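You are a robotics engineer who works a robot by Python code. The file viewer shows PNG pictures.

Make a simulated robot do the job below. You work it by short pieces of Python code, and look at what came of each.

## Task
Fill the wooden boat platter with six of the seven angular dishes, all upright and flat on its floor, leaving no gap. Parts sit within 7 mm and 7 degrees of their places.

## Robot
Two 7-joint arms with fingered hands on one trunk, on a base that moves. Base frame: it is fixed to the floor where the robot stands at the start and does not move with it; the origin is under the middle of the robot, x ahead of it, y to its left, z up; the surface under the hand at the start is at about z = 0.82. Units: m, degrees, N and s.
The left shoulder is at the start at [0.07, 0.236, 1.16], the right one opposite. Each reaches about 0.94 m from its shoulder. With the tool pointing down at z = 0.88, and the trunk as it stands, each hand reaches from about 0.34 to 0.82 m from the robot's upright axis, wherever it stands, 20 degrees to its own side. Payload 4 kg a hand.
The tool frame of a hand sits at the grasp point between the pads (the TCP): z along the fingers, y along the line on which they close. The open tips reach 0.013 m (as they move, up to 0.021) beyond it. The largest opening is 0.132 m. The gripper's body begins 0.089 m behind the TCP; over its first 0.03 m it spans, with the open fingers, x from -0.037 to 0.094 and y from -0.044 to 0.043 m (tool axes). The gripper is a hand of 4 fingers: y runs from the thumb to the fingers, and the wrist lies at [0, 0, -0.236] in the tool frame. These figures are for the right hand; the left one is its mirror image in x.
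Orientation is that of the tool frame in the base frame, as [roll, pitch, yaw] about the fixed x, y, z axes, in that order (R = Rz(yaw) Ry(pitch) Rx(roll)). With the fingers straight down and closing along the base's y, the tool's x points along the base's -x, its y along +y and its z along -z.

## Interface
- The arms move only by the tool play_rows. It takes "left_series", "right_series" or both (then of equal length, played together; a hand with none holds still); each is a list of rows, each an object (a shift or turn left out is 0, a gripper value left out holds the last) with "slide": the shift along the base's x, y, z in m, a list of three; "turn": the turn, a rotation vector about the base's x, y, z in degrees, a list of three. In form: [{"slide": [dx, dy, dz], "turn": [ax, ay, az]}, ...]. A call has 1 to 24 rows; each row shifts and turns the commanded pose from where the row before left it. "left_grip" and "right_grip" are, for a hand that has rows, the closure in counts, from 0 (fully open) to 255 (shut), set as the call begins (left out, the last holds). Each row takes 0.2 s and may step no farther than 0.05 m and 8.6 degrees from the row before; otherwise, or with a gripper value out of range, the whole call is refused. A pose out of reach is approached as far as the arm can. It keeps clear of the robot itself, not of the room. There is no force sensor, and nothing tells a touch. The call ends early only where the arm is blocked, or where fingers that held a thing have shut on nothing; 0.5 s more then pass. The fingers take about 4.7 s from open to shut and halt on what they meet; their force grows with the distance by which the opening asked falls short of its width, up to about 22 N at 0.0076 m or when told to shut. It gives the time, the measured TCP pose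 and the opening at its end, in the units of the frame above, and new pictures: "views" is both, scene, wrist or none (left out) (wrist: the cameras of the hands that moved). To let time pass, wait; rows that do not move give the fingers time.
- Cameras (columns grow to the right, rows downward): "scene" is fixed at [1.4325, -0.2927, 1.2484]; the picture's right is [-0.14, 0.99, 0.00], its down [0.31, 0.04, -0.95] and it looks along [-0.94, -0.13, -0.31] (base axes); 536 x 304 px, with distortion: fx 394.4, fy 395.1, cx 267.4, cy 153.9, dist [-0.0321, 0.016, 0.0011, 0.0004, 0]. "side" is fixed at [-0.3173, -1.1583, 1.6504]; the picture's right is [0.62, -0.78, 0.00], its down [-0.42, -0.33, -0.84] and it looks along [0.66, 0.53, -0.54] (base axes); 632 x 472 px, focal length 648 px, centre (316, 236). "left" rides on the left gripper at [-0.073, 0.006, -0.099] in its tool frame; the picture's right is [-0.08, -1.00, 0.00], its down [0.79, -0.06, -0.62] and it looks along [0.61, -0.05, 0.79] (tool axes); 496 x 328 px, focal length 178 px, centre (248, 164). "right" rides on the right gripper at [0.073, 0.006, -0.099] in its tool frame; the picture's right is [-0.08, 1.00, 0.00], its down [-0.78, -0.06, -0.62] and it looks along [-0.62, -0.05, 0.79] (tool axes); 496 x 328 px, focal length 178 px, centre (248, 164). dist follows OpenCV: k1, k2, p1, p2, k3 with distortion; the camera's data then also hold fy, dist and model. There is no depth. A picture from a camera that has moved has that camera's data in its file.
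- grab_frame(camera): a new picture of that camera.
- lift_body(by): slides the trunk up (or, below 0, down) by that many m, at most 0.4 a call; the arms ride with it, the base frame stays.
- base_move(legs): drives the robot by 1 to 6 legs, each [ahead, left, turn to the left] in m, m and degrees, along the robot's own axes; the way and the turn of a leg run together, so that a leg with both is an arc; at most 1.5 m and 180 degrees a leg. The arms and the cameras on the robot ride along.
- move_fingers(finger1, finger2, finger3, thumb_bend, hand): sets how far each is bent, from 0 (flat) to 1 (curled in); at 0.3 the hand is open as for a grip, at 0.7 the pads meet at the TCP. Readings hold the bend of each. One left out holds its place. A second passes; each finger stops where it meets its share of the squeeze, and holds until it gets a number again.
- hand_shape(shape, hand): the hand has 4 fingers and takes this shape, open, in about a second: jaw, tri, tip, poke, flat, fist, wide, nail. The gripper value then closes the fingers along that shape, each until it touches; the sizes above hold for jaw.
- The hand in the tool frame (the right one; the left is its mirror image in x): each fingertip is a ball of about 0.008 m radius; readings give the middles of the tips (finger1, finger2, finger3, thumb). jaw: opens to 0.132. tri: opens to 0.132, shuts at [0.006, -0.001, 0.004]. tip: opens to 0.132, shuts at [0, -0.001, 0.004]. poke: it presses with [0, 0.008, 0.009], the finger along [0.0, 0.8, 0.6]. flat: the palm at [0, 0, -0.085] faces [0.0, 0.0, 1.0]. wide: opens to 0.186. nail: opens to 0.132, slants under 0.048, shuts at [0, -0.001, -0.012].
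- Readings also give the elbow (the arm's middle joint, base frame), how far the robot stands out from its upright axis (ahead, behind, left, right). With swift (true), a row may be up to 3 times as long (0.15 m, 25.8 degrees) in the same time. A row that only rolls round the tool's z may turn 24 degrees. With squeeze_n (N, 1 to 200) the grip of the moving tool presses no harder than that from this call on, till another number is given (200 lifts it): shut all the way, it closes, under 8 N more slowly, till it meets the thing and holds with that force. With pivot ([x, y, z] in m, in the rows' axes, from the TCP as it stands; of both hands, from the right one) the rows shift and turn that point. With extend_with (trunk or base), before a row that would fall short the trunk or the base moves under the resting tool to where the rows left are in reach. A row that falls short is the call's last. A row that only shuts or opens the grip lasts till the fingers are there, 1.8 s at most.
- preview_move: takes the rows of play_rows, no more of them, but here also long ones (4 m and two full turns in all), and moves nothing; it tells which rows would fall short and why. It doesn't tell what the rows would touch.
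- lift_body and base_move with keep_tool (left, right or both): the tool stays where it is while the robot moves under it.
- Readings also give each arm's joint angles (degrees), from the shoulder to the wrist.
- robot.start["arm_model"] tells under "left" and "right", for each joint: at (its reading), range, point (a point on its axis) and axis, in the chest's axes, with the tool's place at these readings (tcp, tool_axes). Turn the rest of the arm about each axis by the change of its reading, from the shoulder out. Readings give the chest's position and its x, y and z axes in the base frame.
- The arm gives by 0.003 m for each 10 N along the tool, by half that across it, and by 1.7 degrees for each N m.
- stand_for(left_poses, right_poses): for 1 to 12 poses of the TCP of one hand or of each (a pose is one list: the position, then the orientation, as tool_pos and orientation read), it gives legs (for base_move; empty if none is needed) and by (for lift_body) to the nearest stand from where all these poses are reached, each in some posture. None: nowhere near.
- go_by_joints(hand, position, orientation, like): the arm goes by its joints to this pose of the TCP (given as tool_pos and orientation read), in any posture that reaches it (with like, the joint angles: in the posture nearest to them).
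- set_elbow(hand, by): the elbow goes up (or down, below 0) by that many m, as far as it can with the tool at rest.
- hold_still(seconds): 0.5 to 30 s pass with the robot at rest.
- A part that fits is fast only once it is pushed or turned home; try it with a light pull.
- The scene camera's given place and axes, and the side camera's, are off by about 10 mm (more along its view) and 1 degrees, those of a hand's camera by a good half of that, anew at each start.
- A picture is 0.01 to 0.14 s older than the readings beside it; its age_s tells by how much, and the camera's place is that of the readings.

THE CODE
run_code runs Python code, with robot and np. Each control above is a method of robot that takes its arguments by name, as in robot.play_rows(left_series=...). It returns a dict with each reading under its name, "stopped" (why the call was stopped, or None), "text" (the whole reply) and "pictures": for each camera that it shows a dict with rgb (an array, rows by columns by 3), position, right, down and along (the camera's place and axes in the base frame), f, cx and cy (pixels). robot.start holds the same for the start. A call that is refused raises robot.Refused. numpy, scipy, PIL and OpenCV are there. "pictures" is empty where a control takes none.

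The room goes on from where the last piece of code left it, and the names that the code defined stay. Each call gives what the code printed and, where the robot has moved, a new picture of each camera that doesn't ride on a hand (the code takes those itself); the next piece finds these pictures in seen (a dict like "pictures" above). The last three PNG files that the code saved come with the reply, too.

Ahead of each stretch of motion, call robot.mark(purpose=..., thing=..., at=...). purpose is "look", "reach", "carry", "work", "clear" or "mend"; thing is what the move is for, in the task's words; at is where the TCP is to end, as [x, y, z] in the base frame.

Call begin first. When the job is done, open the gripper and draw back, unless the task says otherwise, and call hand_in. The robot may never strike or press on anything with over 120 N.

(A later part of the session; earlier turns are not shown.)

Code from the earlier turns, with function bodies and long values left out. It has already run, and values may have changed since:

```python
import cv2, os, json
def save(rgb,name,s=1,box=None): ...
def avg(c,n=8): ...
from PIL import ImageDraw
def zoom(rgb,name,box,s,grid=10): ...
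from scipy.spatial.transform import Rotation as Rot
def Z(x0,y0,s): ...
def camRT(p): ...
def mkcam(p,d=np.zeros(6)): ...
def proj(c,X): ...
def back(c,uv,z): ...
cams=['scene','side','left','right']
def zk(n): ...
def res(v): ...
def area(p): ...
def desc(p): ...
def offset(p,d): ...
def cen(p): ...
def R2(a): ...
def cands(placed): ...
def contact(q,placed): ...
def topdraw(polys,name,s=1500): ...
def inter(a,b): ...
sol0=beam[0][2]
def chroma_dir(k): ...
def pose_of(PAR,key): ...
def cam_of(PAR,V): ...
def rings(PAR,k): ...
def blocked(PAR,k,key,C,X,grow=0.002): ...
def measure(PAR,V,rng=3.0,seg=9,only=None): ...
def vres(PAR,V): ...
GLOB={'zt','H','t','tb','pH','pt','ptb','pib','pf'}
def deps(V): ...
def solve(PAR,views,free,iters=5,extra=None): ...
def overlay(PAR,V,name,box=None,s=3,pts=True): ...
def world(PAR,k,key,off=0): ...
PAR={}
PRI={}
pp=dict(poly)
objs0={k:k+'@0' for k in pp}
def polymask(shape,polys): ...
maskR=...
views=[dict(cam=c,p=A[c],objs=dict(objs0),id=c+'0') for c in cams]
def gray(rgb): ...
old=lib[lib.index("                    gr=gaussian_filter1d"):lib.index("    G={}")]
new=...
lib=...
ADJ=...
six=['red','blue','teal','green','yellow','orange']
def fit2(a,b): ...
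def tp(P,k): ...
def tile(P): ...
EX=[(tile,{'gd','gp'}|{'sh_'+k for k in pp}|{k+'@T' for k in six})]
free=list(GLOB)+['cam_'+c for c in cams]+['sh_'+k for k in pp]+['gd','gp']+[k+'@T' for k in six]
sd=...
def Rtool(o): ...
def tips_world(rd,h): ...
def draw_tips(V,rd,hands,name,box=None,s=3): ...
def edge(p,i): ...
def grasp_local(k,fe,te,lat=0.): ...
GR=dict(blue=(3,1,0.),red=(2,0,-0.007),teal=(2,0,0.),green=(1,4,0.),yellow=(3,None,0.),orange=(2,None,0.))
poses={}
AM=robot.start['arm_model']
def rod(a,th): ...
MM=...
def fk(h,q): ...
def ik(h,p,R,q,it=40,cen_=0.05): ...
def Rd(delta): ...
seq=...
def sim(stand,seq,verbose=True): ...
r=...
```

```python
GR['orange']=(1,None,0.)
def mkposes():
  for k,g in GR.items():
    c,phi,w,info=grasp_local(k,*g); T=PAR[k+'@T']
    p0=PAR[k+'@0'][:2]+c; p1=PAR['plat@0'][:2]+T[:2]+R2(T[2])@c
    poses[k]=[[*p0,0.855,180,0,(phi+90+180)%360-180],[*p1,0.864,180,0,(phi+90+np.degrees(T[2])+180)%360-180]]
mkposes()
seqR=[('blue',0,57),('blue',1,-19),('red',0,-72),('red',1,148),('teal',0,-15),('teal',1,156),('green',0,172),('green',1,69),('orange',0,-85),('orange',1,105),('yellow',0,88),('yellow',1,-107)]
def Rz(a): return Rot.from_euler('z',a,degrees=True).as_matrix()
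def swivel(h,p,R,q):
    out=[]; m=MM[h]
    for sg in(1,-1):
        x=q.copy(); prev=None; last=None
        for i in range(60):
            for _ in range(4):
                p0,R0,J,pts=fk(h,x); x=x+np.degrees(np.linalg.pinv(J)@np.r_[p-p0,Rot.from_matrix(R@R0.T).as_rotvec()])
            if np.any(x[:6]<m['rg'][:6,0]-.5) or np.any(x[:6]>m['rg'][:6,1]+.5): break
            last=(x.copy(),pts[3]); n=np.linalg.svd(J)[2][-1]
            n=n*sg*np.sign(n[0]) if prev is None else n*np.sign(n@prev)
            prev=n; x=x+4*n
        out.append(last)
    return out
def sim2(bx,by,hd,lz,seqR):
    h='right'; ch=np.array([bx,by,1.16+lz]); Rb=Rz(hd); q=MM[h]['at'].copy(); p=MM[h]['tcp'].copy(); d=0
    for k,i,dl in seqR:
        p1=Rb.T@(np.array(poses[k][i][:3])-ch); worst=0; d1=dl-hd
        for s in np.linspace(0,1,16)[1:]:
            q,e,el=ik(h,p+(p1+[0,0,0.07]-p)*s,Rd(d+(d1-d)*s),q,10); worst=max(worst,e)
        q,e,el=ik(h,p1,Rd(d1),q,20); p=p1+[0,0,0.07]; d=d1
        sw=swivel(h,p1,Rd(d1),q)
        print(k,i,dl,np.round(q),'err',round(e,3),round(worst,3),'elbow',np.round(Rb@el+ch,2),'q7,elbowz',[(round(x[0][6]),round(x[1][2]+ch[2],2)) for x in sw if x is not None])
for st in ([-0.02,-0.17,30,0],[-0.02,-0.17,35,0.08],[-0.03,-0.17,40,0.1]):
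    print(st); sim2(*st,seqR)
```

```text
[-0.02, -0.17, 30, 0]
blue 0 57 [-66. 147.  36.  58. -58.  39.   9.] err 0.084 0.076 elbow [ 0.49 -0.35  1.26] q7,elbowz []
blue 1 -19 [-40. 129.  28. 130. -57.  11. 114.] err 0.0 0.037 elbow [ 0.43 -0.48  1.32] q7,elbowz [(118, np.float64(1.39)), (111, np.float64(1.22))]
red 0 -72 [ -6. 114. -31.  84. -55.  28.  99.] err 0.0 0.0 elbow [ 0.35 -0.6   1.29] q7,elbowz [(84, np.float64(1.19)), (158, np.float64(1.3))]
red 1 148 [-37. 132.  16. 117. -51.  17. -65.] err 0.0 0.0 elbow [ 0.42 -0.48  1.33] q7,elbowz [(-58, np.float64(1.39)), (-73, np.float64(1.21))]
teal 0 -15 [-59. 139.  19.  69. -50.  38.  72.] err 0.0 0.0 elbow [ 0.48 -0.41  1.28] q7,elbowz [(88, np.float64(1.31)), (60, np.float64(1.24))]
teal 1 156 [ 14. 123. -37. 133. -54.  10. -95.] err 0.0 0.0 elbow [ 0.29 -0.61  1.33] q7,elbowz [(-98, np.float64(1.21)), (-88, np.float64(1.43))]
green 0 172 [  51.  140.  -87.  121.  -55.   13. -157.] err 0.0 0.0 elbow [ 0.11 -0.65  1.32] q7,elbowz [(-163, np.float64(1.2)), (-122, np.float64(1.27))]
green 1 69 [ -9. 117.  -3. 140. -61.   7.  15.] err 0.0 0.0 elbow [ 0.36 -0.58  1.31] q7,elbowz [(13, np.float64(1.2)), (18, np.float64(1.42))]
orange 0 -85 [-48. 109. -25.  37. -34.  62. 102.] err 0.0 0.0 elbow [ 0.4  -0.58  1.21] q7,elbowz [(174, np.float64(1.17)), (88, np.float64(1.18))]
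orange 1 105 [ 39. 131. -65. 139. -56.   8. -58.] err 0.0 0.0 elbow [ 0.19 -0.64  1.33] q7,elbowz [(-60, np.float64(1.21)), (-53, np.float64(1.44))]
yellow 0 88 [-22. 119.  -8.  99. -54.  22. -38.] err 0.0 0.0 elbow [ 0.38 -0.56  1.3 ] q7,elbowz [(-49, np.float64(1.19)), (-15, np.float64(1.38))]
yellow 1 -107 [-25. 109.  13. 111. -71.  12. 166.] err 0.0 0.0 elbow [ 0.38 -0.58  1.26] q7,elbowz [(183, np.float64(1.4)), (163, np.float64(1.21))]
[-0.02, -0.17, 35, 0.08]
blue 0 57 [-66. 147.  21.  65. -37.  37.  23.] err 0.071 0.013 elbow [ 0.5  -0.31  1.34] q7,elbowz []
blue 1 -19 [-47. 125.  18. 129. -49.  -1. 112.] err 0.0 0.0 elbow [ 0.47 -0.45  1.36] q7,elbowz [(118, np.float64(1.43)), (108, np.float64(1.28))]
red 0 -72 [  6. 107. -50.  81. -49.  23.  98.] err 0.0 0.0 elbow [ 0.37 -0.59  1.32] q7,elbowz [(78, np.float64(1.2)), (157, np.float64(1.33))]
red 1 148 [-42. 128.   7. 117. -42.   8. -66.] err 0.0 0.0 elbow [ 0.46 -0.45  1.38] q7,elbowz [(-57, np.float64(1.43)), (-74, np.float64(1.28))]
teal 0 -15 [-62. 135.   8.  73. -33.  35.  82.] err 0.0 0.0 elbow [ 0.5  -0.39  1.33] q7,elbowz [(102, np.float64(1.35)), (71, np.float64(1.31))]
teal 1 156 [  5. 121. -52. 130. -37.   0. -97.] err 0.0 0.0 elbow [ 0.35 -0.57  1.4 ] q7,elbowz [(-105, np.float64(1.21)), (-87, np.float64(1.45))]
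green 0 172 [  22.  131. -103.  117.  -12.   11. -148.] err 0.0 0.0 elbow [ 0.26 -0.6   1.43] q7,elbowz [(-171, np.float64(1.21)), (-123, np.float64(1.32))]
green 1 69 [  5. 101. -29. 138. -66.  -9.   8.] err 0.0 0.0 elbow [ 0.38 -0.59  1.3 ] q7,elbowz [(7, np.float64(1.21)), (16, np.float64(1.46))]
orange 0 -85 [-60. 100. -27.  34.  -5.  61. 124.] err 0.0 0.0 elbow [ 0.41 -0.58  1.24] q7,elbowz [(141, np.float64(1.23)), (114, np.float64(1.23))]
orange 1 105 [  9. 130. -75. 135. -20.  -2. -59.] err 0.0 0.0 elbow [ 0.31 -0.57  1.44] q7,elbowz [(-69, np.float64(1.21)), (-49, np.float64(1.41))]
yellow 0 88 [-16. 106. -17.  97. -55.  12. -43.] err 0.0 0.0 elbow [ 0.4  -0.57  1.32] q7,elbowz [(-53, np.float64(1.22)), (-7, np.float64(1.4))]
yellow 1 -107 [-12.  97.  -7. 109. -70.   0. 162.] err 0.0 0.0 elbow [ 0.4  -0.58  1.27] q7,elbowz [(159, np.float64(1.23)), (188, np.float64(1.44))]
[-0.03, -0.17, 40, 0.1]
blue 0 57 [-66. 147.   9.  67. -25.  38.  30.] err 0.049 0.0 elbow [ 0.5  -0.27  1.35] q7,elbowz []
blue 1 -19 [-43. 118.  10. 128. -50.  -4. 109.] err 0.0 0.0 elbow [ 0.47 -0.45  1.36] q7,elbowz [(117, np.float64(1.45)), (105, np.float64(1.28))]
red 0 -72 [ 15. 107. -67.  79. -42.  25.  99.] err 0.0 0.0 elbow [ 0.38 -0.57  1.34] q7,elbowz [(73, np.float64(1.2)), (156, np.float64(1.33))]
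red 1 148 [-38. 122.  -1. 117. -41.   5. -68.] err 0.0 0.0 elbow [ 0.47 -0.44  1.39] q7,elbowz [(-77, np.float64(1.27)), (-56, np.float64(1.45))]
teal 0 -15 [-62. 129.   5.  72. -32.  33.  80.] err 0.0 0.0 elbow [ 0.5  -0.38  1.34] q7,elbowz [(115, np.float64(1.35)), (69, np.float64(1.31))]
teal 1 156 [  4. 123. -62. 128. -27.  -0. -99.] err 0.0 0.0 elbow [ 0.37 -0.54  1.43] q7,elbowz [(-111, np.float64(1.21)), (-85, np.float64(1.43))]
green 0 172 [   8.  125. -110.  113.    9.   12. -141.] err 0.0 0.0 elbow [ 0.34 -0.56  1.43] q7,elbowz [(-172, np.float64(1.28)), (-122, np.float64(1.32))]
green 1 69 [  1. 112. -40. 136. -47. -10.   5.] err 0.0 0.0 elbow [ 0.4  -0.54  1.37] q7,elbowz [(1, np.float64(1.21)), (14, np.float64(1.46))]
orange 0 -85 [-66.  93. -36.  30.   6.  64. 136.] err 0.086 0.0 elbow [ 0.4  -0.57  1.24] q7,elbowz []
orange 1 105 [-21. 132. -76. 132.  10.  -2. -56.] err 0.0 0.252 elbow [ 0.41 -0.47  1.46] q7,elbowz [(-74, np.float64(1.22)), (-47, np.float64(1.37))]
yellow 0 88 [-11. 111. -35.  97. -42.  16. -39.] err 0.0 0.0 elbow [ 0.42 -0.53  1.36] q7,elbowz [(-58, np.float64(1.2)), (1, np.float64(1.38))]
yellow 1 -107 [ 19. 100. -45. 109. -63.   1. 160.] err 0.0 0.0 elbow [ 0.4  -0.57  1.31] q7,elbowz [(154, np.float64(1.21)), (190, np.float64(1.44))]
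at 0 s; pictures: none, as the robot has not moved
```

```python
sA=[s for s in seqR if s[0]!='orange']
for st in ([0.0,-0.05,28,0],[-0.01,-0.07,30,0]):
    print(st); sim2(*st,sA)
sim2(0.0,-0.2,10,0,[s for s in seqR if s[0]=='orange'])
c=cam_of(PAR,views[2]); print(back(c,[[191.7,110.7]],0.84),back(c,[[195,110],[280,120],[217,90],[95,172],[0,147]],0.1))
c=cam_of(PAR,views[1]); print(back(c,[[155,420],[187,447]],0.0))
```

```text
[0.0, -0.05, 28, 0]
blue 0 57 [-61. 144.  28.  72. -53.  35.   6.] err 0.0 0.0 elbow [ 0.49 -0.27  1.28] q7,elbowz [(12, np.float64(1.29)), (-1, np.float64(1.25))]
blue 1 -19 [-13. 117.  -1. 135. -61.   9.  97.] err 0.0 0.0 elbow [ 0.37 -0.47  1.31] q7,elbowz [(95, np.float64(1.2)), (102, np.float64(1.42))]
red 0 -72 [-11. 112. -36.  66. -53.  38.  84.] err 0.0 0.0 elbow [ 0.36 -0.49  1.27] q7,elbowz [(62, np.float64(1.19)), (167, np.float64(1.24))]
red 1 148 [-18. 126.  -7. 121. -50.  16. -80.] err 0.0 0.0 elbow [ 0.38 -0.43  1.34] q7,elbowz [(-87, np.float64(1.2)), (-71, np.float64(1.41))]
teal 0 -15 [-53. 130.  13.  70. -52.  36.  60.] err 0.0 0.0 elbow [ 0.47 -0.36  1.28] q7,elbowz [(91, np.float64(1.32)), (45, np.float64(1.22))]
teal 1 156 [  25.  129.  -59.  125.  -49.   15. -115.] err 0.0 0.0 elbow [ 0.24 -0.51  1.35] q7,elbowz [(-122, np.float64(1.21)), (-104, np.float64(1.43))]
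green 0 172 [  15.  135.  -97.  103.  -12.   31. -155.] err 0.0 0.0 elbow [ 0.24 -0.49  1.38] q7,elbowz [(-185, np.float64(1.19)), (-117, np.float64(1.24))]
green 1 69 [ 29. 120. -46. 138. -62.   7.  -9.] err 0.0 0.0 elbow [ 0.27 -0.53  1.31] q7,elbowz [(-11, np.float64(1.2)), (-5, np.float64(1.43))]
yellow 0 88 [-10. 117. -26.  92. -53.  25. -53.] err 0.0 0.0 elbow [ 0.36 -0.48  1.3 ] q7,elbowz [(-66, np.float64(1.19)), (-18, np.float64(1.36))]
yellow 1 -107 [  5. 112. -25. 108. -65.  15. 151.] err 0.0 0.0 elbow [ 0.34 -0.5   1.28] q7,elbowz [(146, np.float64(1.21)), (173, np.float64(1.4))]
[-0.01, -0.07, 30, 0]
blue 0 57 [-62. 144.  27.  70. -53.  36.   7.] err 0.0 0.0 elbow [ 0.49 -0.27  1.27] q7,elbowz [(12, np.float64(1.29)), (0, np.float64(1.25))]
blue 1 -19 [-15. 118.   1. 134. -60.   9.  99.] err 0.0 0.0 elbow [ 0.38 -0.47  1.31] q7,elbowz [(105, np.float64(1.42)), (97, np.float64(1.2))]
red 0 -72 [ -6. 112. -39.  68. -53.  36.  86.] err 0.0 0.0 elbow [ 0.36 -0.51  1.27] q7,elbowz [(65, np.float64(1.19)), (168, np.float64(1.24))]
red 1 148 [-19. 126.  -6. 120. -50.  16. -78.] err 0.0 0.0 elbow [ 0.39 -0.44  1.34] q7,elbowz [(-85, np.float64(1.2)), (-69, np.float64(1.41))]
teal 0 -15 [-53. 130.  13.  70. -52.  37.  62.] err 0.0 0.0 elbow [ 0.47 -0.37  1.28] q7,elbowz [(95, np.float64(1.32)), (46, np.float64(1.22))]
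teal 1 156 [  26.  129.  -59.  126.  -49.   14. -113.] err 0.0 0.0 elbow [ 0.25 -0.52  1.35] q7,elbowz [(-119, np.float64(1.21)), (-102, np.float64(1.43))]
green 0 172 [  20.  137.  -97.  105.  -18.   29. -156.] err 0.0 0.0 elbow [ 0.22 -0.51  1.38] q7,elbowz [(-182, np.float64(1.2)), (-117, np.float64(1.25))]
green 1 69 [ 28. 119. -45. 139. -62.   7.  -6.] err 0.0 0.0 elbow [ 0.28 -0.54  1.3 ] q7,elbowz [(-8, np.float64(1.2)), (-2, np.float64(1.43))]
yellow 0 88 [ -8. 117. -27.  93. -53.  25. -51.] err 0.0 0.0 elbow [ 0.36 -0.49  1.3 ] q7,elbowz [(-64, np.float64(1.19)), (-16, np.float64(1.36))]
yellow 1 -107 [  6. 112. -25. 109. -65.  15. 153.] err 0.0 0.0 elbow [ 0.34 -0.51  1.28] q7,elbowz [(148, np.float64(1.21)), (174, np.float64(1.4))]
orange 0 -85 [-63. 134.  -8.  49. -22.  58. 120.] err 0.0 0.0 elbow [ 0.37 -0.63  1.24] q7,elbowz [(160, np.float64(1.24)), (107, np.float64(1.23))]
orange 1 105 [-16. 124.  -1. 138. -54.   9. -40.] err 0.0 0.0 elbow [ 0.24 -0.69  1.34] q7,elbowz [(-43, np.float64(1.2)), (-37, np.float64(1.42))]
[[0.3938 0.0839 0.84  ]] [[ 0.0907  0.2854  0.1   ]
 [ 0.0718 -0.2773  0.1   ]
 [ 0.2285  0.1399  0.1   ]
 [-0.5254  1.1771  0.1   ]
 [-0.333   1.792   0.1   ]]
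[[ 0.4715  0.1412  0.    ]
 [ 0.463  -0.0201  0.    ]]
at 0 s; pictures: none, as the robot has not moved
```

```python
robot.mark(purpose='reach',thing='blue angular dish',at=[0.744,-0.146,0.855])
rd=robot.base_move(legs=[[0,0,28]]); print(rd['text'])
RD=[rd]
def snap(id,objs,cam='right',n=6,sig=0.4):
    p=avg(cam,n); V=dict(cam=cam,p=p,objs=dict(objs),id=id,rd=RD[-1],sig=sig)
    if cam in('left','right'):
        PAR['v_'+id]=np.zeros(6); PRI['v_'+id]=(np.zeros(6),np.r_[[0.0008]*3,np.radians([0.15]*3)])
    return V
V1=snap('r1',objs0); V1['mask']=maskR
overlay(PAR,V1,'a.png')
Rt=Rtool(rd['right_orientation']); print(Rt.T@(V1['p']['position']-np.array(rd['right_tool_pos'])), camRT(V1['p'])[0]@Rt)
```

```text
time_s: 2.2
left_tool_pos: [0.4439, 0.1968, 1.1204]
left_orientation: [179.8, -0.1, -151.6]
left_finger_gap: 0.132
left_shape: jaw
left_bend: [0.3, 0.3, 0.3, 0.3]
left_fingertips: [[-0.0223, 0.0744, 0.0053], [0.0004, 0.0741, 0.0046], [0.0231, 0.0738, 0.0052], [0.0002, -0.0759, 0.0038]]
left_joint angles: [137.0, 0.6, -106.6, 81.1, -83.7, 48.7, -103.9]
left_elbow: [0.1788, 0.3339, 1.4087]
right_tool_pos: [0.6391, -0.207, 1.1154]
right_orientation: [179.9, -0.1, -151.5]
right_finger_gap: 0.1319
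right_shape: jaw
right_bend: [0.3, 0.3, 0.3, 0.3]
right_fingertips: [[0.0232, 0.0736, 0.0049], [0.0, 0.074, 0.0043], [-0.023, 0.0741, 0.0058], [-0.0005, -0.0757, 0.0044]]
right_joint angles: [-12.3, 141.9, 8.2, 91.9, -76.5, 49.8, 18.1]
right_elbow: [0.3576, -0.3163, 1.4208]
trunk travel left (down, up): [-0.639, 0.301]
robot x, y, heading: [-0.0021, -0.0017, 28.2]
stands out: [0.585, 0.288, 0.298, 0.574]
chest position: [0.0047, 0.0004, 1.1595]
chest axes: [[0.8786, 0.4775, -0.0032], [-0.4775, 0.8786, 0.0014], [0.0035, 0.0003, 1.0]]
[ 0.0729  0.0043 -0.0985] [[-0.0777  0.997   0.0017]
 [-0.7848 -0.0601 -0.6169]
 [-0.6149 -0.0492  0.7871]]
at 2 s; pictures: scene, side, a.png
```

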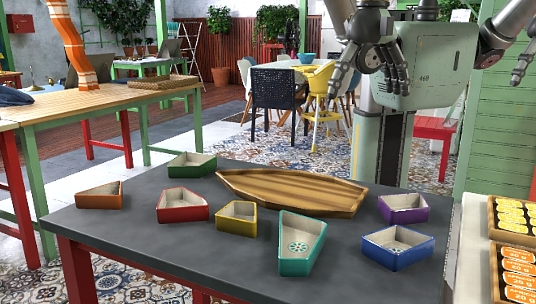

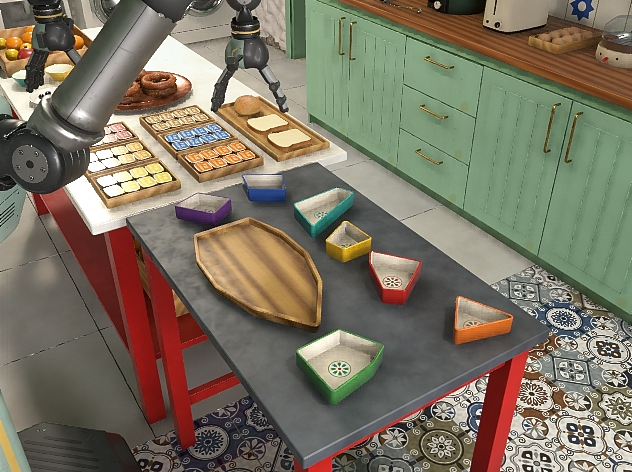

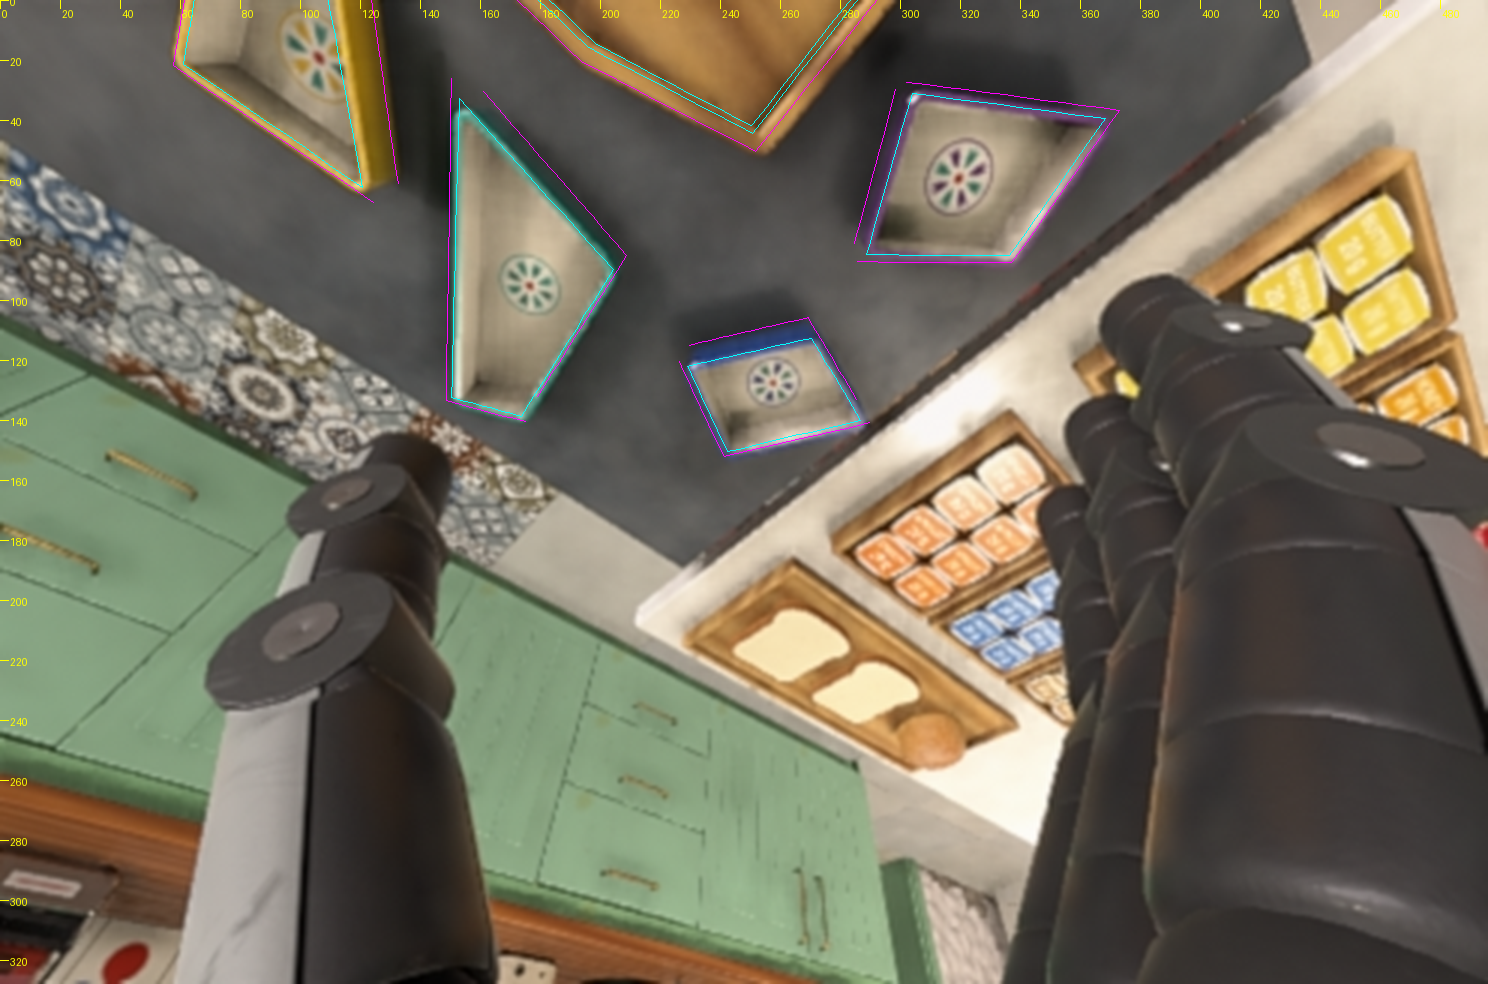

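```python
views[3]['rd']=robot.start; views.append(V1)
def mount():
    ts=[];Rs=[]
    for V in views:
        if V['cam']=='right':
            rd=V['rd']; Rt=Rtool(rd['right_orientation']); ts.append(Rt.T@(V['p']['position']-np.array(rd['right_tool_pos']))); Rs.append(camRT(V['p'])[0]@Rt)
    ts+=[np.array([0.073,0.006,-0.099])]*4
    R=np.mean(Rs,0); return dict(position=np.mean(ts,0),right=R[0],down=R[1],along=R[2],f=178.3,cx=248.,cy=164.)
MT=mount()
tipN=np.array([[0.023,0.074,0.005],[0,0.074,0.005],[-0.023,0.074,0.005],[0,-0.076,0.004]]); tipU=np.array([[1158,322],[1114,435],[1080,521],[402,476]])/3
EX.append((lambda P:((proj(mkcam(MT,P['cam_right']),tipN)-tipU)/1.5).ravel(),{'cam_right'}))
def allfree(vs,more=()): return list(GLOB)+['cam_'+c for c in cams]+['sh_'+k for k in pp]+['gd','gp']+[k+'@T' for k in six]+['v_'+V['id'] for V in vs]+list(more)
def report(sd=None):
    print({g:round(float(PAR[g][0])*1000,2) for g in sorted(GLOB)+['gd','gp']})
    print('cam_right',PAR['cam_right'][:3],np.degrees(PAR['cam_right'][3:]))
    for V in views[-4:]:
        if 'v_'+V['id'] in PAR: v=PAR['v_'+V['id']]; r=vres(PAR,V); print(V['id'],np.round(v[:3]*1000,1),np.round(np.degrees(v[3:]),2),len(r),round(np.median(abs(r)),2))
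for rng in (2.5,1.5):
    for V in views: measure(PAR,V,rng if V is V1 else 1.5)
    m,n,sd=solve(PAR,views,allfree(views),extra=EX); print(m,n)
report()
CMD=dict(p=np.array(rd['right_tool_pos']),R=Rtool([180,0,-151.6]))
def ss(t): return t*t*(3-2*t)
def ease(n,a=0.3):
    t=(np.arange(n)+0.5)/n; v=np.minimum(1,np.minimum(t,1-t)/a); return np.r_[0,np.cumsum(v)/v.sum()]
def rows_of(Ps,Rs):
    return [dict(slide=[float(x) for x in Ps[i+1]-Ps[i]],turn=[float(x) for x in Rot.from_matrix(Rs[i+1]@Rs[i].T).as_rotvec(degrees=True)]) for i in range(len(Ps)-1)]
def bez(ctrl,s):
    from math import comb
    t=np.linspace(0,1,300)[:,None]; n=len(ctrl)-1; B=sum(comb(n,i)*t**i*(1-t)**(n-i)*np.array(c) for i,c in enumerate(ctrl))
    L=np.r_[0,np.cumsum(np.linalg.norm(np.diff(B,axis=0),axis=1))]+np.arange(300)*1e-12; L/=L[-1]
    return np.stack([np.interp(s,L,B[:,i]) for i in range(3)],1)
def yaw_of(R): return np.degrees(np.arctan2(R[1,0],R[0,0]))
def path(p1,R1,n,via=(),turn=0,r0=0.,r1=1.,a=0.3,ar=0.2):
    p0,R0=CMD['p'],CMD['R']; Ps=bez([p0,*via,p1],ease(n,a))
    dy=(yaw_of(R1)-yaw_of(R0)-turn+180)%360-180+turn
    rest=Rot.from_matrix(R0.T@Rz(-dy)@R1).as_rotvec()
    i0,i1=int(round(r0*n)),int(round(r1*n)); u=np.r_[np.zeros(i0),ease(i1-i0,ar),np.ones(n-i1)]
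    return rows_of(Ps,[Rz(dy*x)@R0@Rot.from_rotvec(rest*x).as_matrix() for x in u])
def stat(rows): print(len(rows),'rows; max',max(np.linalg.norm(r['slide']) for r in rows).round(4),max(np.linalg.norm(r['turn']) for r in rows).round(2))
LOG=[]
def play(rows,**kw):
    rd=robot.play_rows(right_series=rows,**kw); RD.append(rd)
    for r in rows:
        CMD['p']=CMD['p']+np.array(r.get('slide',[0,0,0])); CMD['R']=Rot.from_rotvec(r.get('turn',[0,0,0]),degrees=True).as_matrix()@CMD['R']
    rd['cmd']=(CMD['p'].copy(),CMD['R'].copy())
    print('t',rd['time_s'],'stopped',rd['stopped'],'pos',rd['right_tool_pos'],rd['right_orientation'],'read-cmd mm',np.round((rd['right_tool_pos']-CMD['p'])*1000,1),'deg',np.round(Rot.from_matrix(Rtool(rd['right_orientation'])@CMD['R'].T).as_rotvec(degrees=True),2))
    print(' gap',rd['right_finger_gap'],'bend',rd['right_bend'],'tips',rd['right_fingertips'],'q',rd['right_joint angles'],'chest',rd['chest position'])
    return rd
def grasp_pose(k,z):
    c,phi,w,info=grasp_local(k,*GR[k]); v=PAR[k+'@0']
    return np.r_[v[:2]+R2(v[2])@c,z],Rd(phi-90+np.degrees(v[2])),w
GR['blue']=(3,1,0.001)
print(grasp_local('blue',3,1,0),grasp_local('blue',1,3,0))
p,R,w=grasp_pose('blue',0.915); rows=path(p,R,9,via=[p+[0,0,0.1]]); stat(rows)
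print(robot.preview_move(right_series=rows+[dict(slide=[0,0,-0.06])])['text'])
```

```text
0.17460451204508073 765
0.17046588474233978 759
{'H': 36.4, 'pH': 23.13, 'pf': 9.22, 'pib': -2.37, 'pt': 7.11, 'ptb': 4.93, 't': 4.41, 'tb': 1.35, 'zt': 819.9, 'gd': 7.95, 'gp': 5.22}
cam_right [0.0003 0.003  0.014 ] [-0.719   0.6781  0.3125]
left0 [ 0.1  0.2 -0. ] [-0.03  0.03  0.07] 131 0.18
right0 [-0.1  0.4 -0.6] [-0.01 -0.02  0.04] 135 0.42
r1 [-0.2 -0.3  1. ] [-0.09  0.17 -0.05] 113 0.63
(array([-0.0002,  0.0001]), np.float64(147.07779364589692), np.float64(0.10023105754367344), (np.float64(0.05687622181833058), np.float64(0.02680020187146646), np.float64(0.059722444790863284), np.float64(0.02417494798269974))) (array([-0.0009,  0.0009]), np.float64(-45.059870029008835), np.float64(0.10026610619932333), (np.float64(0.04922894336578422), np.float64(0.0346684494077788), np.float64(0.046053064783114536), np.float64(0.03762335890668251)))
9 rows; max 0.0381 3.97
every row is in reach
right fingertips at the last pose, as now bent (base frame): [[0.666, -0.126, 0.851], [0.678, -0.106, 0.851], [0.691, -0.087, 0.851], [0.804, -0.187, 0.852]]
at 2 s; pictures: scene, side
```

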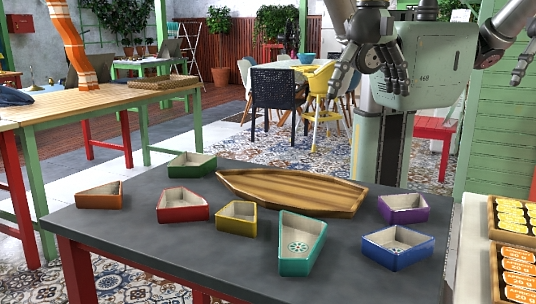

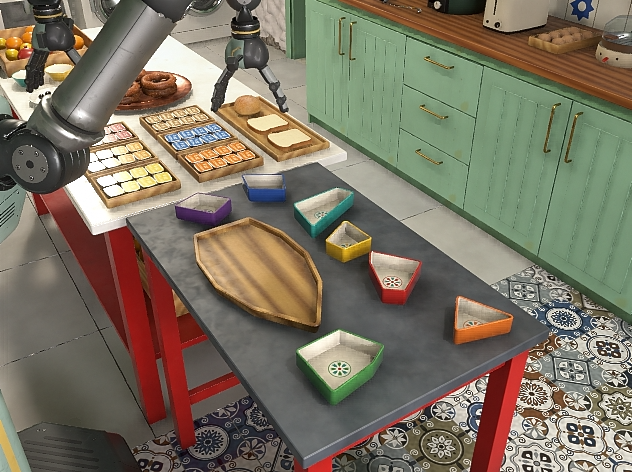

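```python
GR['blue']=(3,1,-0.004)
p,R,w=grasp_pose('blue',0.905); rows=path(p,R,9,via=[p+[0,0,0.1]]); stat(rows)
robot.mark(purpose='reach',thing='blue angular dish',at=[float(p[0]),float(p[1]),0.855])
rd=play(rows,right_grip=25)
def finger_mask(rd,grow=0.003):
    c=mkcam(MT,PAR['cam_right']); m=np.zeros((328,496),np.uint8); Ls=np.array([0.050,0.032,0.023])
    for i,tp_ in enumerate(np.array(rd['right_fingertips'])):
        sg=-1 if i==3 else 1; b=np.array([tp_[0],sg*0.03,-0.09]); d=np.array([sg*(tp_[1]-b[1]),tp_[2]-b[2]])
        best=min(np.linspace(0.15,1.2,60),key=lambda k:abs(np.hypot((Ls*np.sin(-k*np.array([0,1,1.7]))).sum(),(Ls*np.cos(k*np.array([0,1,1.7]))).sum())-np.linalg.norm(d)))
        an=-best*np.array([0,1,1.7]); an+=np.arctan2(*d)-np.arctan2((Ls*np.sin(an)).sum(),(Ls*np.cos(an)).sum())
        J=b+np.r_[[[0,0,0]],np.cumsum(np.c_[np.zeros(3),sg*Ls*np.sin(an),Ls*np.cos(an)],0)]; J[3]=tp_
        rad=np.array([0.014,0.013,0.011,0.0085])+grow+(0.001 if i==3 else 0)
        S=np.random.RandomState(0).randn(150,3); S/=np.linalg.norm(S,axis=1)[:,None]
        for j in range(3):
            X=np.r_[J[j]+rad[j]*S,J[j+1]+rad[j+1]*S]; X=X[(X-c['t'])@c['R'][2]>0.008]
            if len(X)>3: cv2.fillConvexPoly(m,cv2.convexHull(proj(c,X).astype(np.int32)),1)
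    return m>0
def show(V,name,box=None,s=3):
    W=dict(V); W['p']=dict(V['p']); img=V['p']['rgb'].copy()
    if 'mask' in V:
        m=V['mask'].astype(np.uint8); img[(cv2.dilate(m,np.ones((2,2)))-m)>0]=(255,128,0); img[(m-cv2.erode(m,np.ones((2,2))))>0]=(255,128,0)
    W['p']['rgb']=img; overlay(PAR,W,name,box,s)
V=snap('r2',objs0); V['mask']=finger_mask(rd); views.append(V)
show(V,'a.png'); save(V['p']['rgb'],'b.png',3)
```

```text
9 rows; max 0.0398 3.97
t 4.5 stopped None pos [0.7439, -0.1459, 0.9026] [179.9, -0.3, -122.7] read-cmd mm [-1.9 -3.7 -2.4] deg [-0.2   0.25  0.22]
 gap 0.1176 bend [0.34, 0.34, 0.34, 0.34] tips [[0.0228, 0.0685, 0.0049], [-0.0001, 0.0678, 0.0052], [-0.023, 0.0679, 0.0049], [0.0005, -0.0689, 0.0038]] q [-49.6, 140.0, 20.0, 77.8, -55.2, 37.2, 1.8] chest [0.006, -0.0008, 1.1591]
at 4 s; pictures: scene, side, a.png, b.png
```

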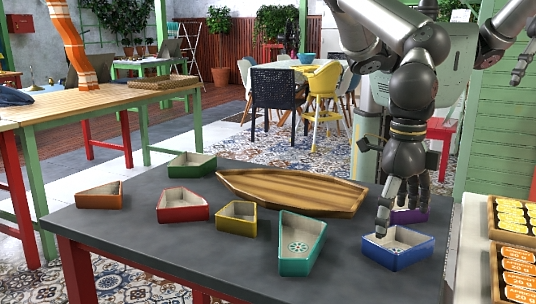

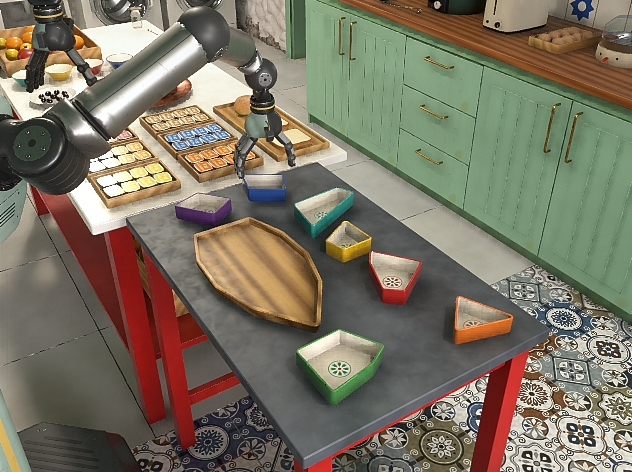

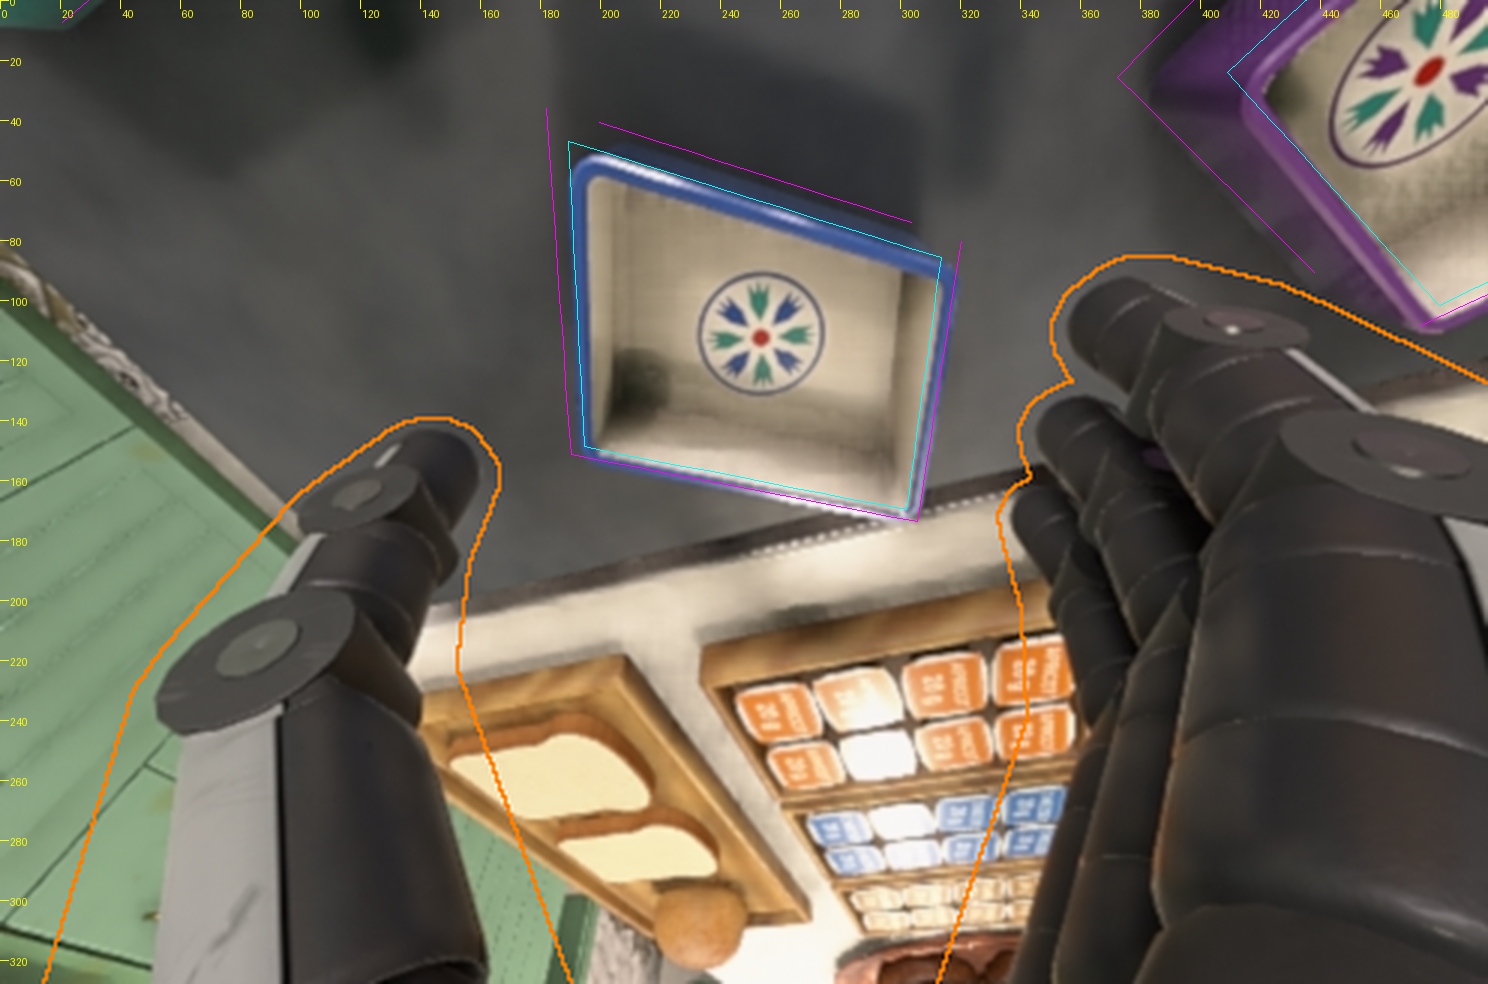

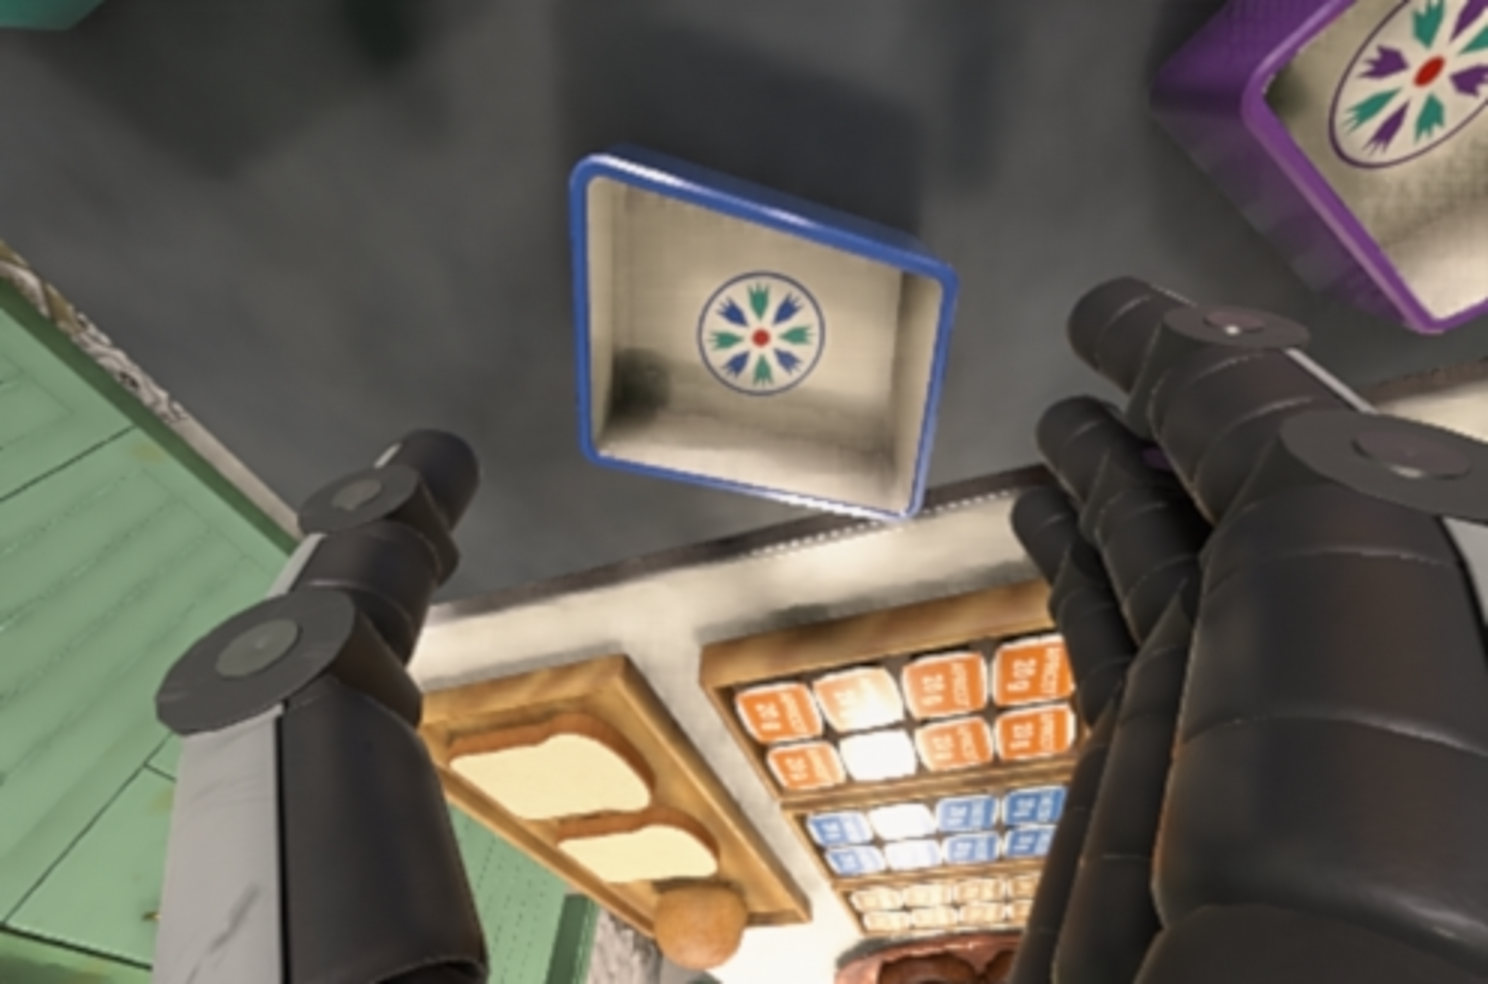

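```python
lib=open('lib.py').read()
lib=lib.replace("def blocked(",'''def segs(PAR,k,R,t,C):
    I=PAR['sh_'+k].reshape(-1,2); e=np.roll(I,-1,0)-I; e/=np.linalg.norm(e,axis=1)[:,None]; n=np.stack([e[:,1],-e[:,0]],1); c=(C-t)@R; out={}
    if k=='plat':
        for a,b in rings(PAR,k).items(): out[a]=np.stack([b,np.roll(b,-1,0)],1)@R.T+t
        return out
    H,th,ro,rb,hw=[PAR[x][0] for x in('H','t','ro','rb','hw')]
    cn=np.sum((c[:2]-I)*n,1); M=offset(I,1.)-I
    for ty,a,b,r,o in(('it',ro,H-ro,-ro,0),('ot',th-ro,H-ro,ro,th),('ob',PAR['tb'][0]-rb,rb,rb,th)):
        u=np.stack([np.full(len(I),c[2]-b),-(cn-a)],1); u/=np.linalg.norm(u,axis=1)[:,None]; q=np.array([a,b])+r*u
        if ty=='it': q[cn<0]=(0,H-hw)
        B=I+o*M; d=np.c_[n*(q[:,:1]-o),q[:,1]]; B=np.c_[B,np.zeros(len(B))]
        out[ty]=np.stack([B+d,np.roll(B,-1,0)+d],1)@R.T+t
    return out
def blocked(''')
lib=lib.replace("rg={a:b@R.T+t for a,b in rings(PAR,k).items()}; n=len","rg=segs(PAR,k,R,t,c['t']); n=len")
lib=lib.replace("e=rg['it'][j]-rg['it'][i]","e=rg['it'][i,1]-rg['it'][i,0]").replace("(c['t']-rg['ot'][i])@nw","(c['t']-rg['ot'][i,0])@nw").replace("(c['t']-rg['it'][i])@nw","(c['t']-rg['it'][i,0])@nw").replace("a,b=rg[ty][i],rg[ty][j]","a,b=rg[ty][i]")
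lib=lib.replace("out.append((k,ty,i,sm,um+o*nv,nv,wq*min(1,f[x]/15)*(0.7 if ty=='ob' else 1)))","l0,l1=pr[x-6]@LU,pr[x+6]@LU; out.append((k,ty,i,sm,um+o*nv,nv,[wq*min(1,f[x]/15)*(0.7 if ty=='ob' else 1),(l0-l1)/(l0+l1)]))")
a=lib.index("def vres"); b=lib.index("def solve")
lib=lib[:a]+'''def vres(PAR,V):
    c=cam_of(PAR,V); r=[np.zeros(0)]; cache={}
    for (k,ty),m in V['meas'].items():
        if k not in cache: cache[k]=segs(PAR,k,*pose_of(PAR,V['objs'][k]),c['t'])
        S=cache[k][ty][m[:,0].astype(int)]; X=S[:,0]+m[:,1:2]*(S[:,1]-S[:,0])
        r.append((np.sum((proj(c,X)-m[:,2:4])*m[:,4:6],1)+PAR['b_'+V['cam']][0]*m[:,7])*m[:,6]/V.get('sig',0.4))
    return np.concatenate(r)
GLOB={'zt','H','t','tb','pH','pt','ptb','pib','pf','ro','rb','hw'}
def deps(V): return GLOB|{'cam_'+V['cam'],'b_'+V['cam'],'v_'+V['id']}|{V['objs'][k] for k,_ in V['meas']}|{'sh_'+k for k,_ in V['meas']}
'''+lib[b:]
lib=lib.replace('''        for ty,p in rings(PAR,k).items():
            X=p@R.T+t
''','''        for ty,X in segs(PAR,k,R,t,c['t']).items():
''').replace("a,b=X[i],X[(i+1)%len(X)]; nw","a,b=X[i]; nw")
open('lib.py','w').write(lib); exec(lib)
for n,v_,s_ in [('ro',0.0015,0.0005),('rb',0.002,0.001),('hw',0.0015,0.001)]+[('b_'+c,0.3,1.) for c in cams]:
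    PAR[n]=np.array([v_]); PRI[n]=(np.array([v_]),s_)
def allfree(vs,more=()): return list(GLOB)+['cam_'+c for c in cams]+['b_'+c for c in cams]+['sh_'+k for k in pp]+['gd','gp']+[k+'@T' for k in six]+['v_'+V['id'] for V in vs]+list(more)
# purple mirrors blue? check only
for rng in (10,6,3,2,1.5,1.5):
    for W in views: measure(PAR,W,rng if W is V else min(rng,2))
    m,n,sd=solve(PAR,views,allfree(views),extra=EX,iters=6); print(m,n)
report(); print({c:PAR['b_'+c] for c in cams})
for k in pp: print(k,desc(PAR['sh_'+k].reshape(-1,2)))
show(V,'a.png',(150,0,496,200),5); show(V1,'b.png',(40,0,400,170),5); show(views[1],'c.png',(165,160,530,410),5)
```

```text
0.15384290508988677 852
0.15151973095708293 847
0.15015672634246405 850
0.15319295965161386 849
0.14712057921337118 839
0.14272222372787477 836
{'H': 39.56, 'hw': 1.41, 'pH': 25.09, 'pf': 10.42, 'pib': -2.49, 'pt': 6.55, 'ptb': 3.17, 'rb': 1.43, 'ro': 1.65, 't': 3.84, 'tb': 0.17, 'zt': 818.35, 'gd': 8.89, 'gp': 6.27}
cam_right [-0.0009  0.0027  0.0132] [-0.588   0.4344  0.3447]
left0 [ 0.   0.2 -0. ] [-0.01  0.02  0.07] 126 0.17
right0 [-0.2  0.2 -0.6] [ 0.01 -0.05  0.05] 134 0.34
r1 [ 0.2 -0.1  0.7] [-0.03  0.19 -0.13] 114 0.53
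r2 [-0.7 -0.7 -0.4] [-0.13  0.03  0.1 ] 81 0.19
{'scene': array([0.9451]), 'side': array([0.7678]), 'left': array([0.4612]), 'right': array([1.6188])}
purple area 74.0 L [106.6  77.7  89.6  77.8] ang [ 72.2  94.9  82.9 110. ]
blue area 70.7 L [ 85.2  77.6 101.9  77.8] ang [109.3  83.3  94.6  72.8]
teal area 119.6 L [187.3  48.9 134.7 112.1] ang [ 58.   88.3 111.7 101.9]
yellow area 54.4 L [75.4 88.2 94.  46.1] ang [104.6  87.6  64.8 103. ]
red area 87.0 L [ 43.3 103.7 107.3  38.8  88.4] ang [109.4 107.3  85.2  75.4 162.7]
orange area 49.2 L [117.5 109.   96.6] ang [60.3 50.3 69.4]
green area 116.5 L [111.4  95.3  44.4  85.9  92.6] ang [ 92.4  79.5 161.3  91.6 115.3]
plat area 620.8 L [130.8 103.7 103.6  93.3 139.6  94.2 102.6 103.9 130.8] ang [ 69.5 162.1 161.1 162.7 109.4 109.3 162.7 161.2 162.1]
at 4 s; pictures: a.png, b.png, c.png
```

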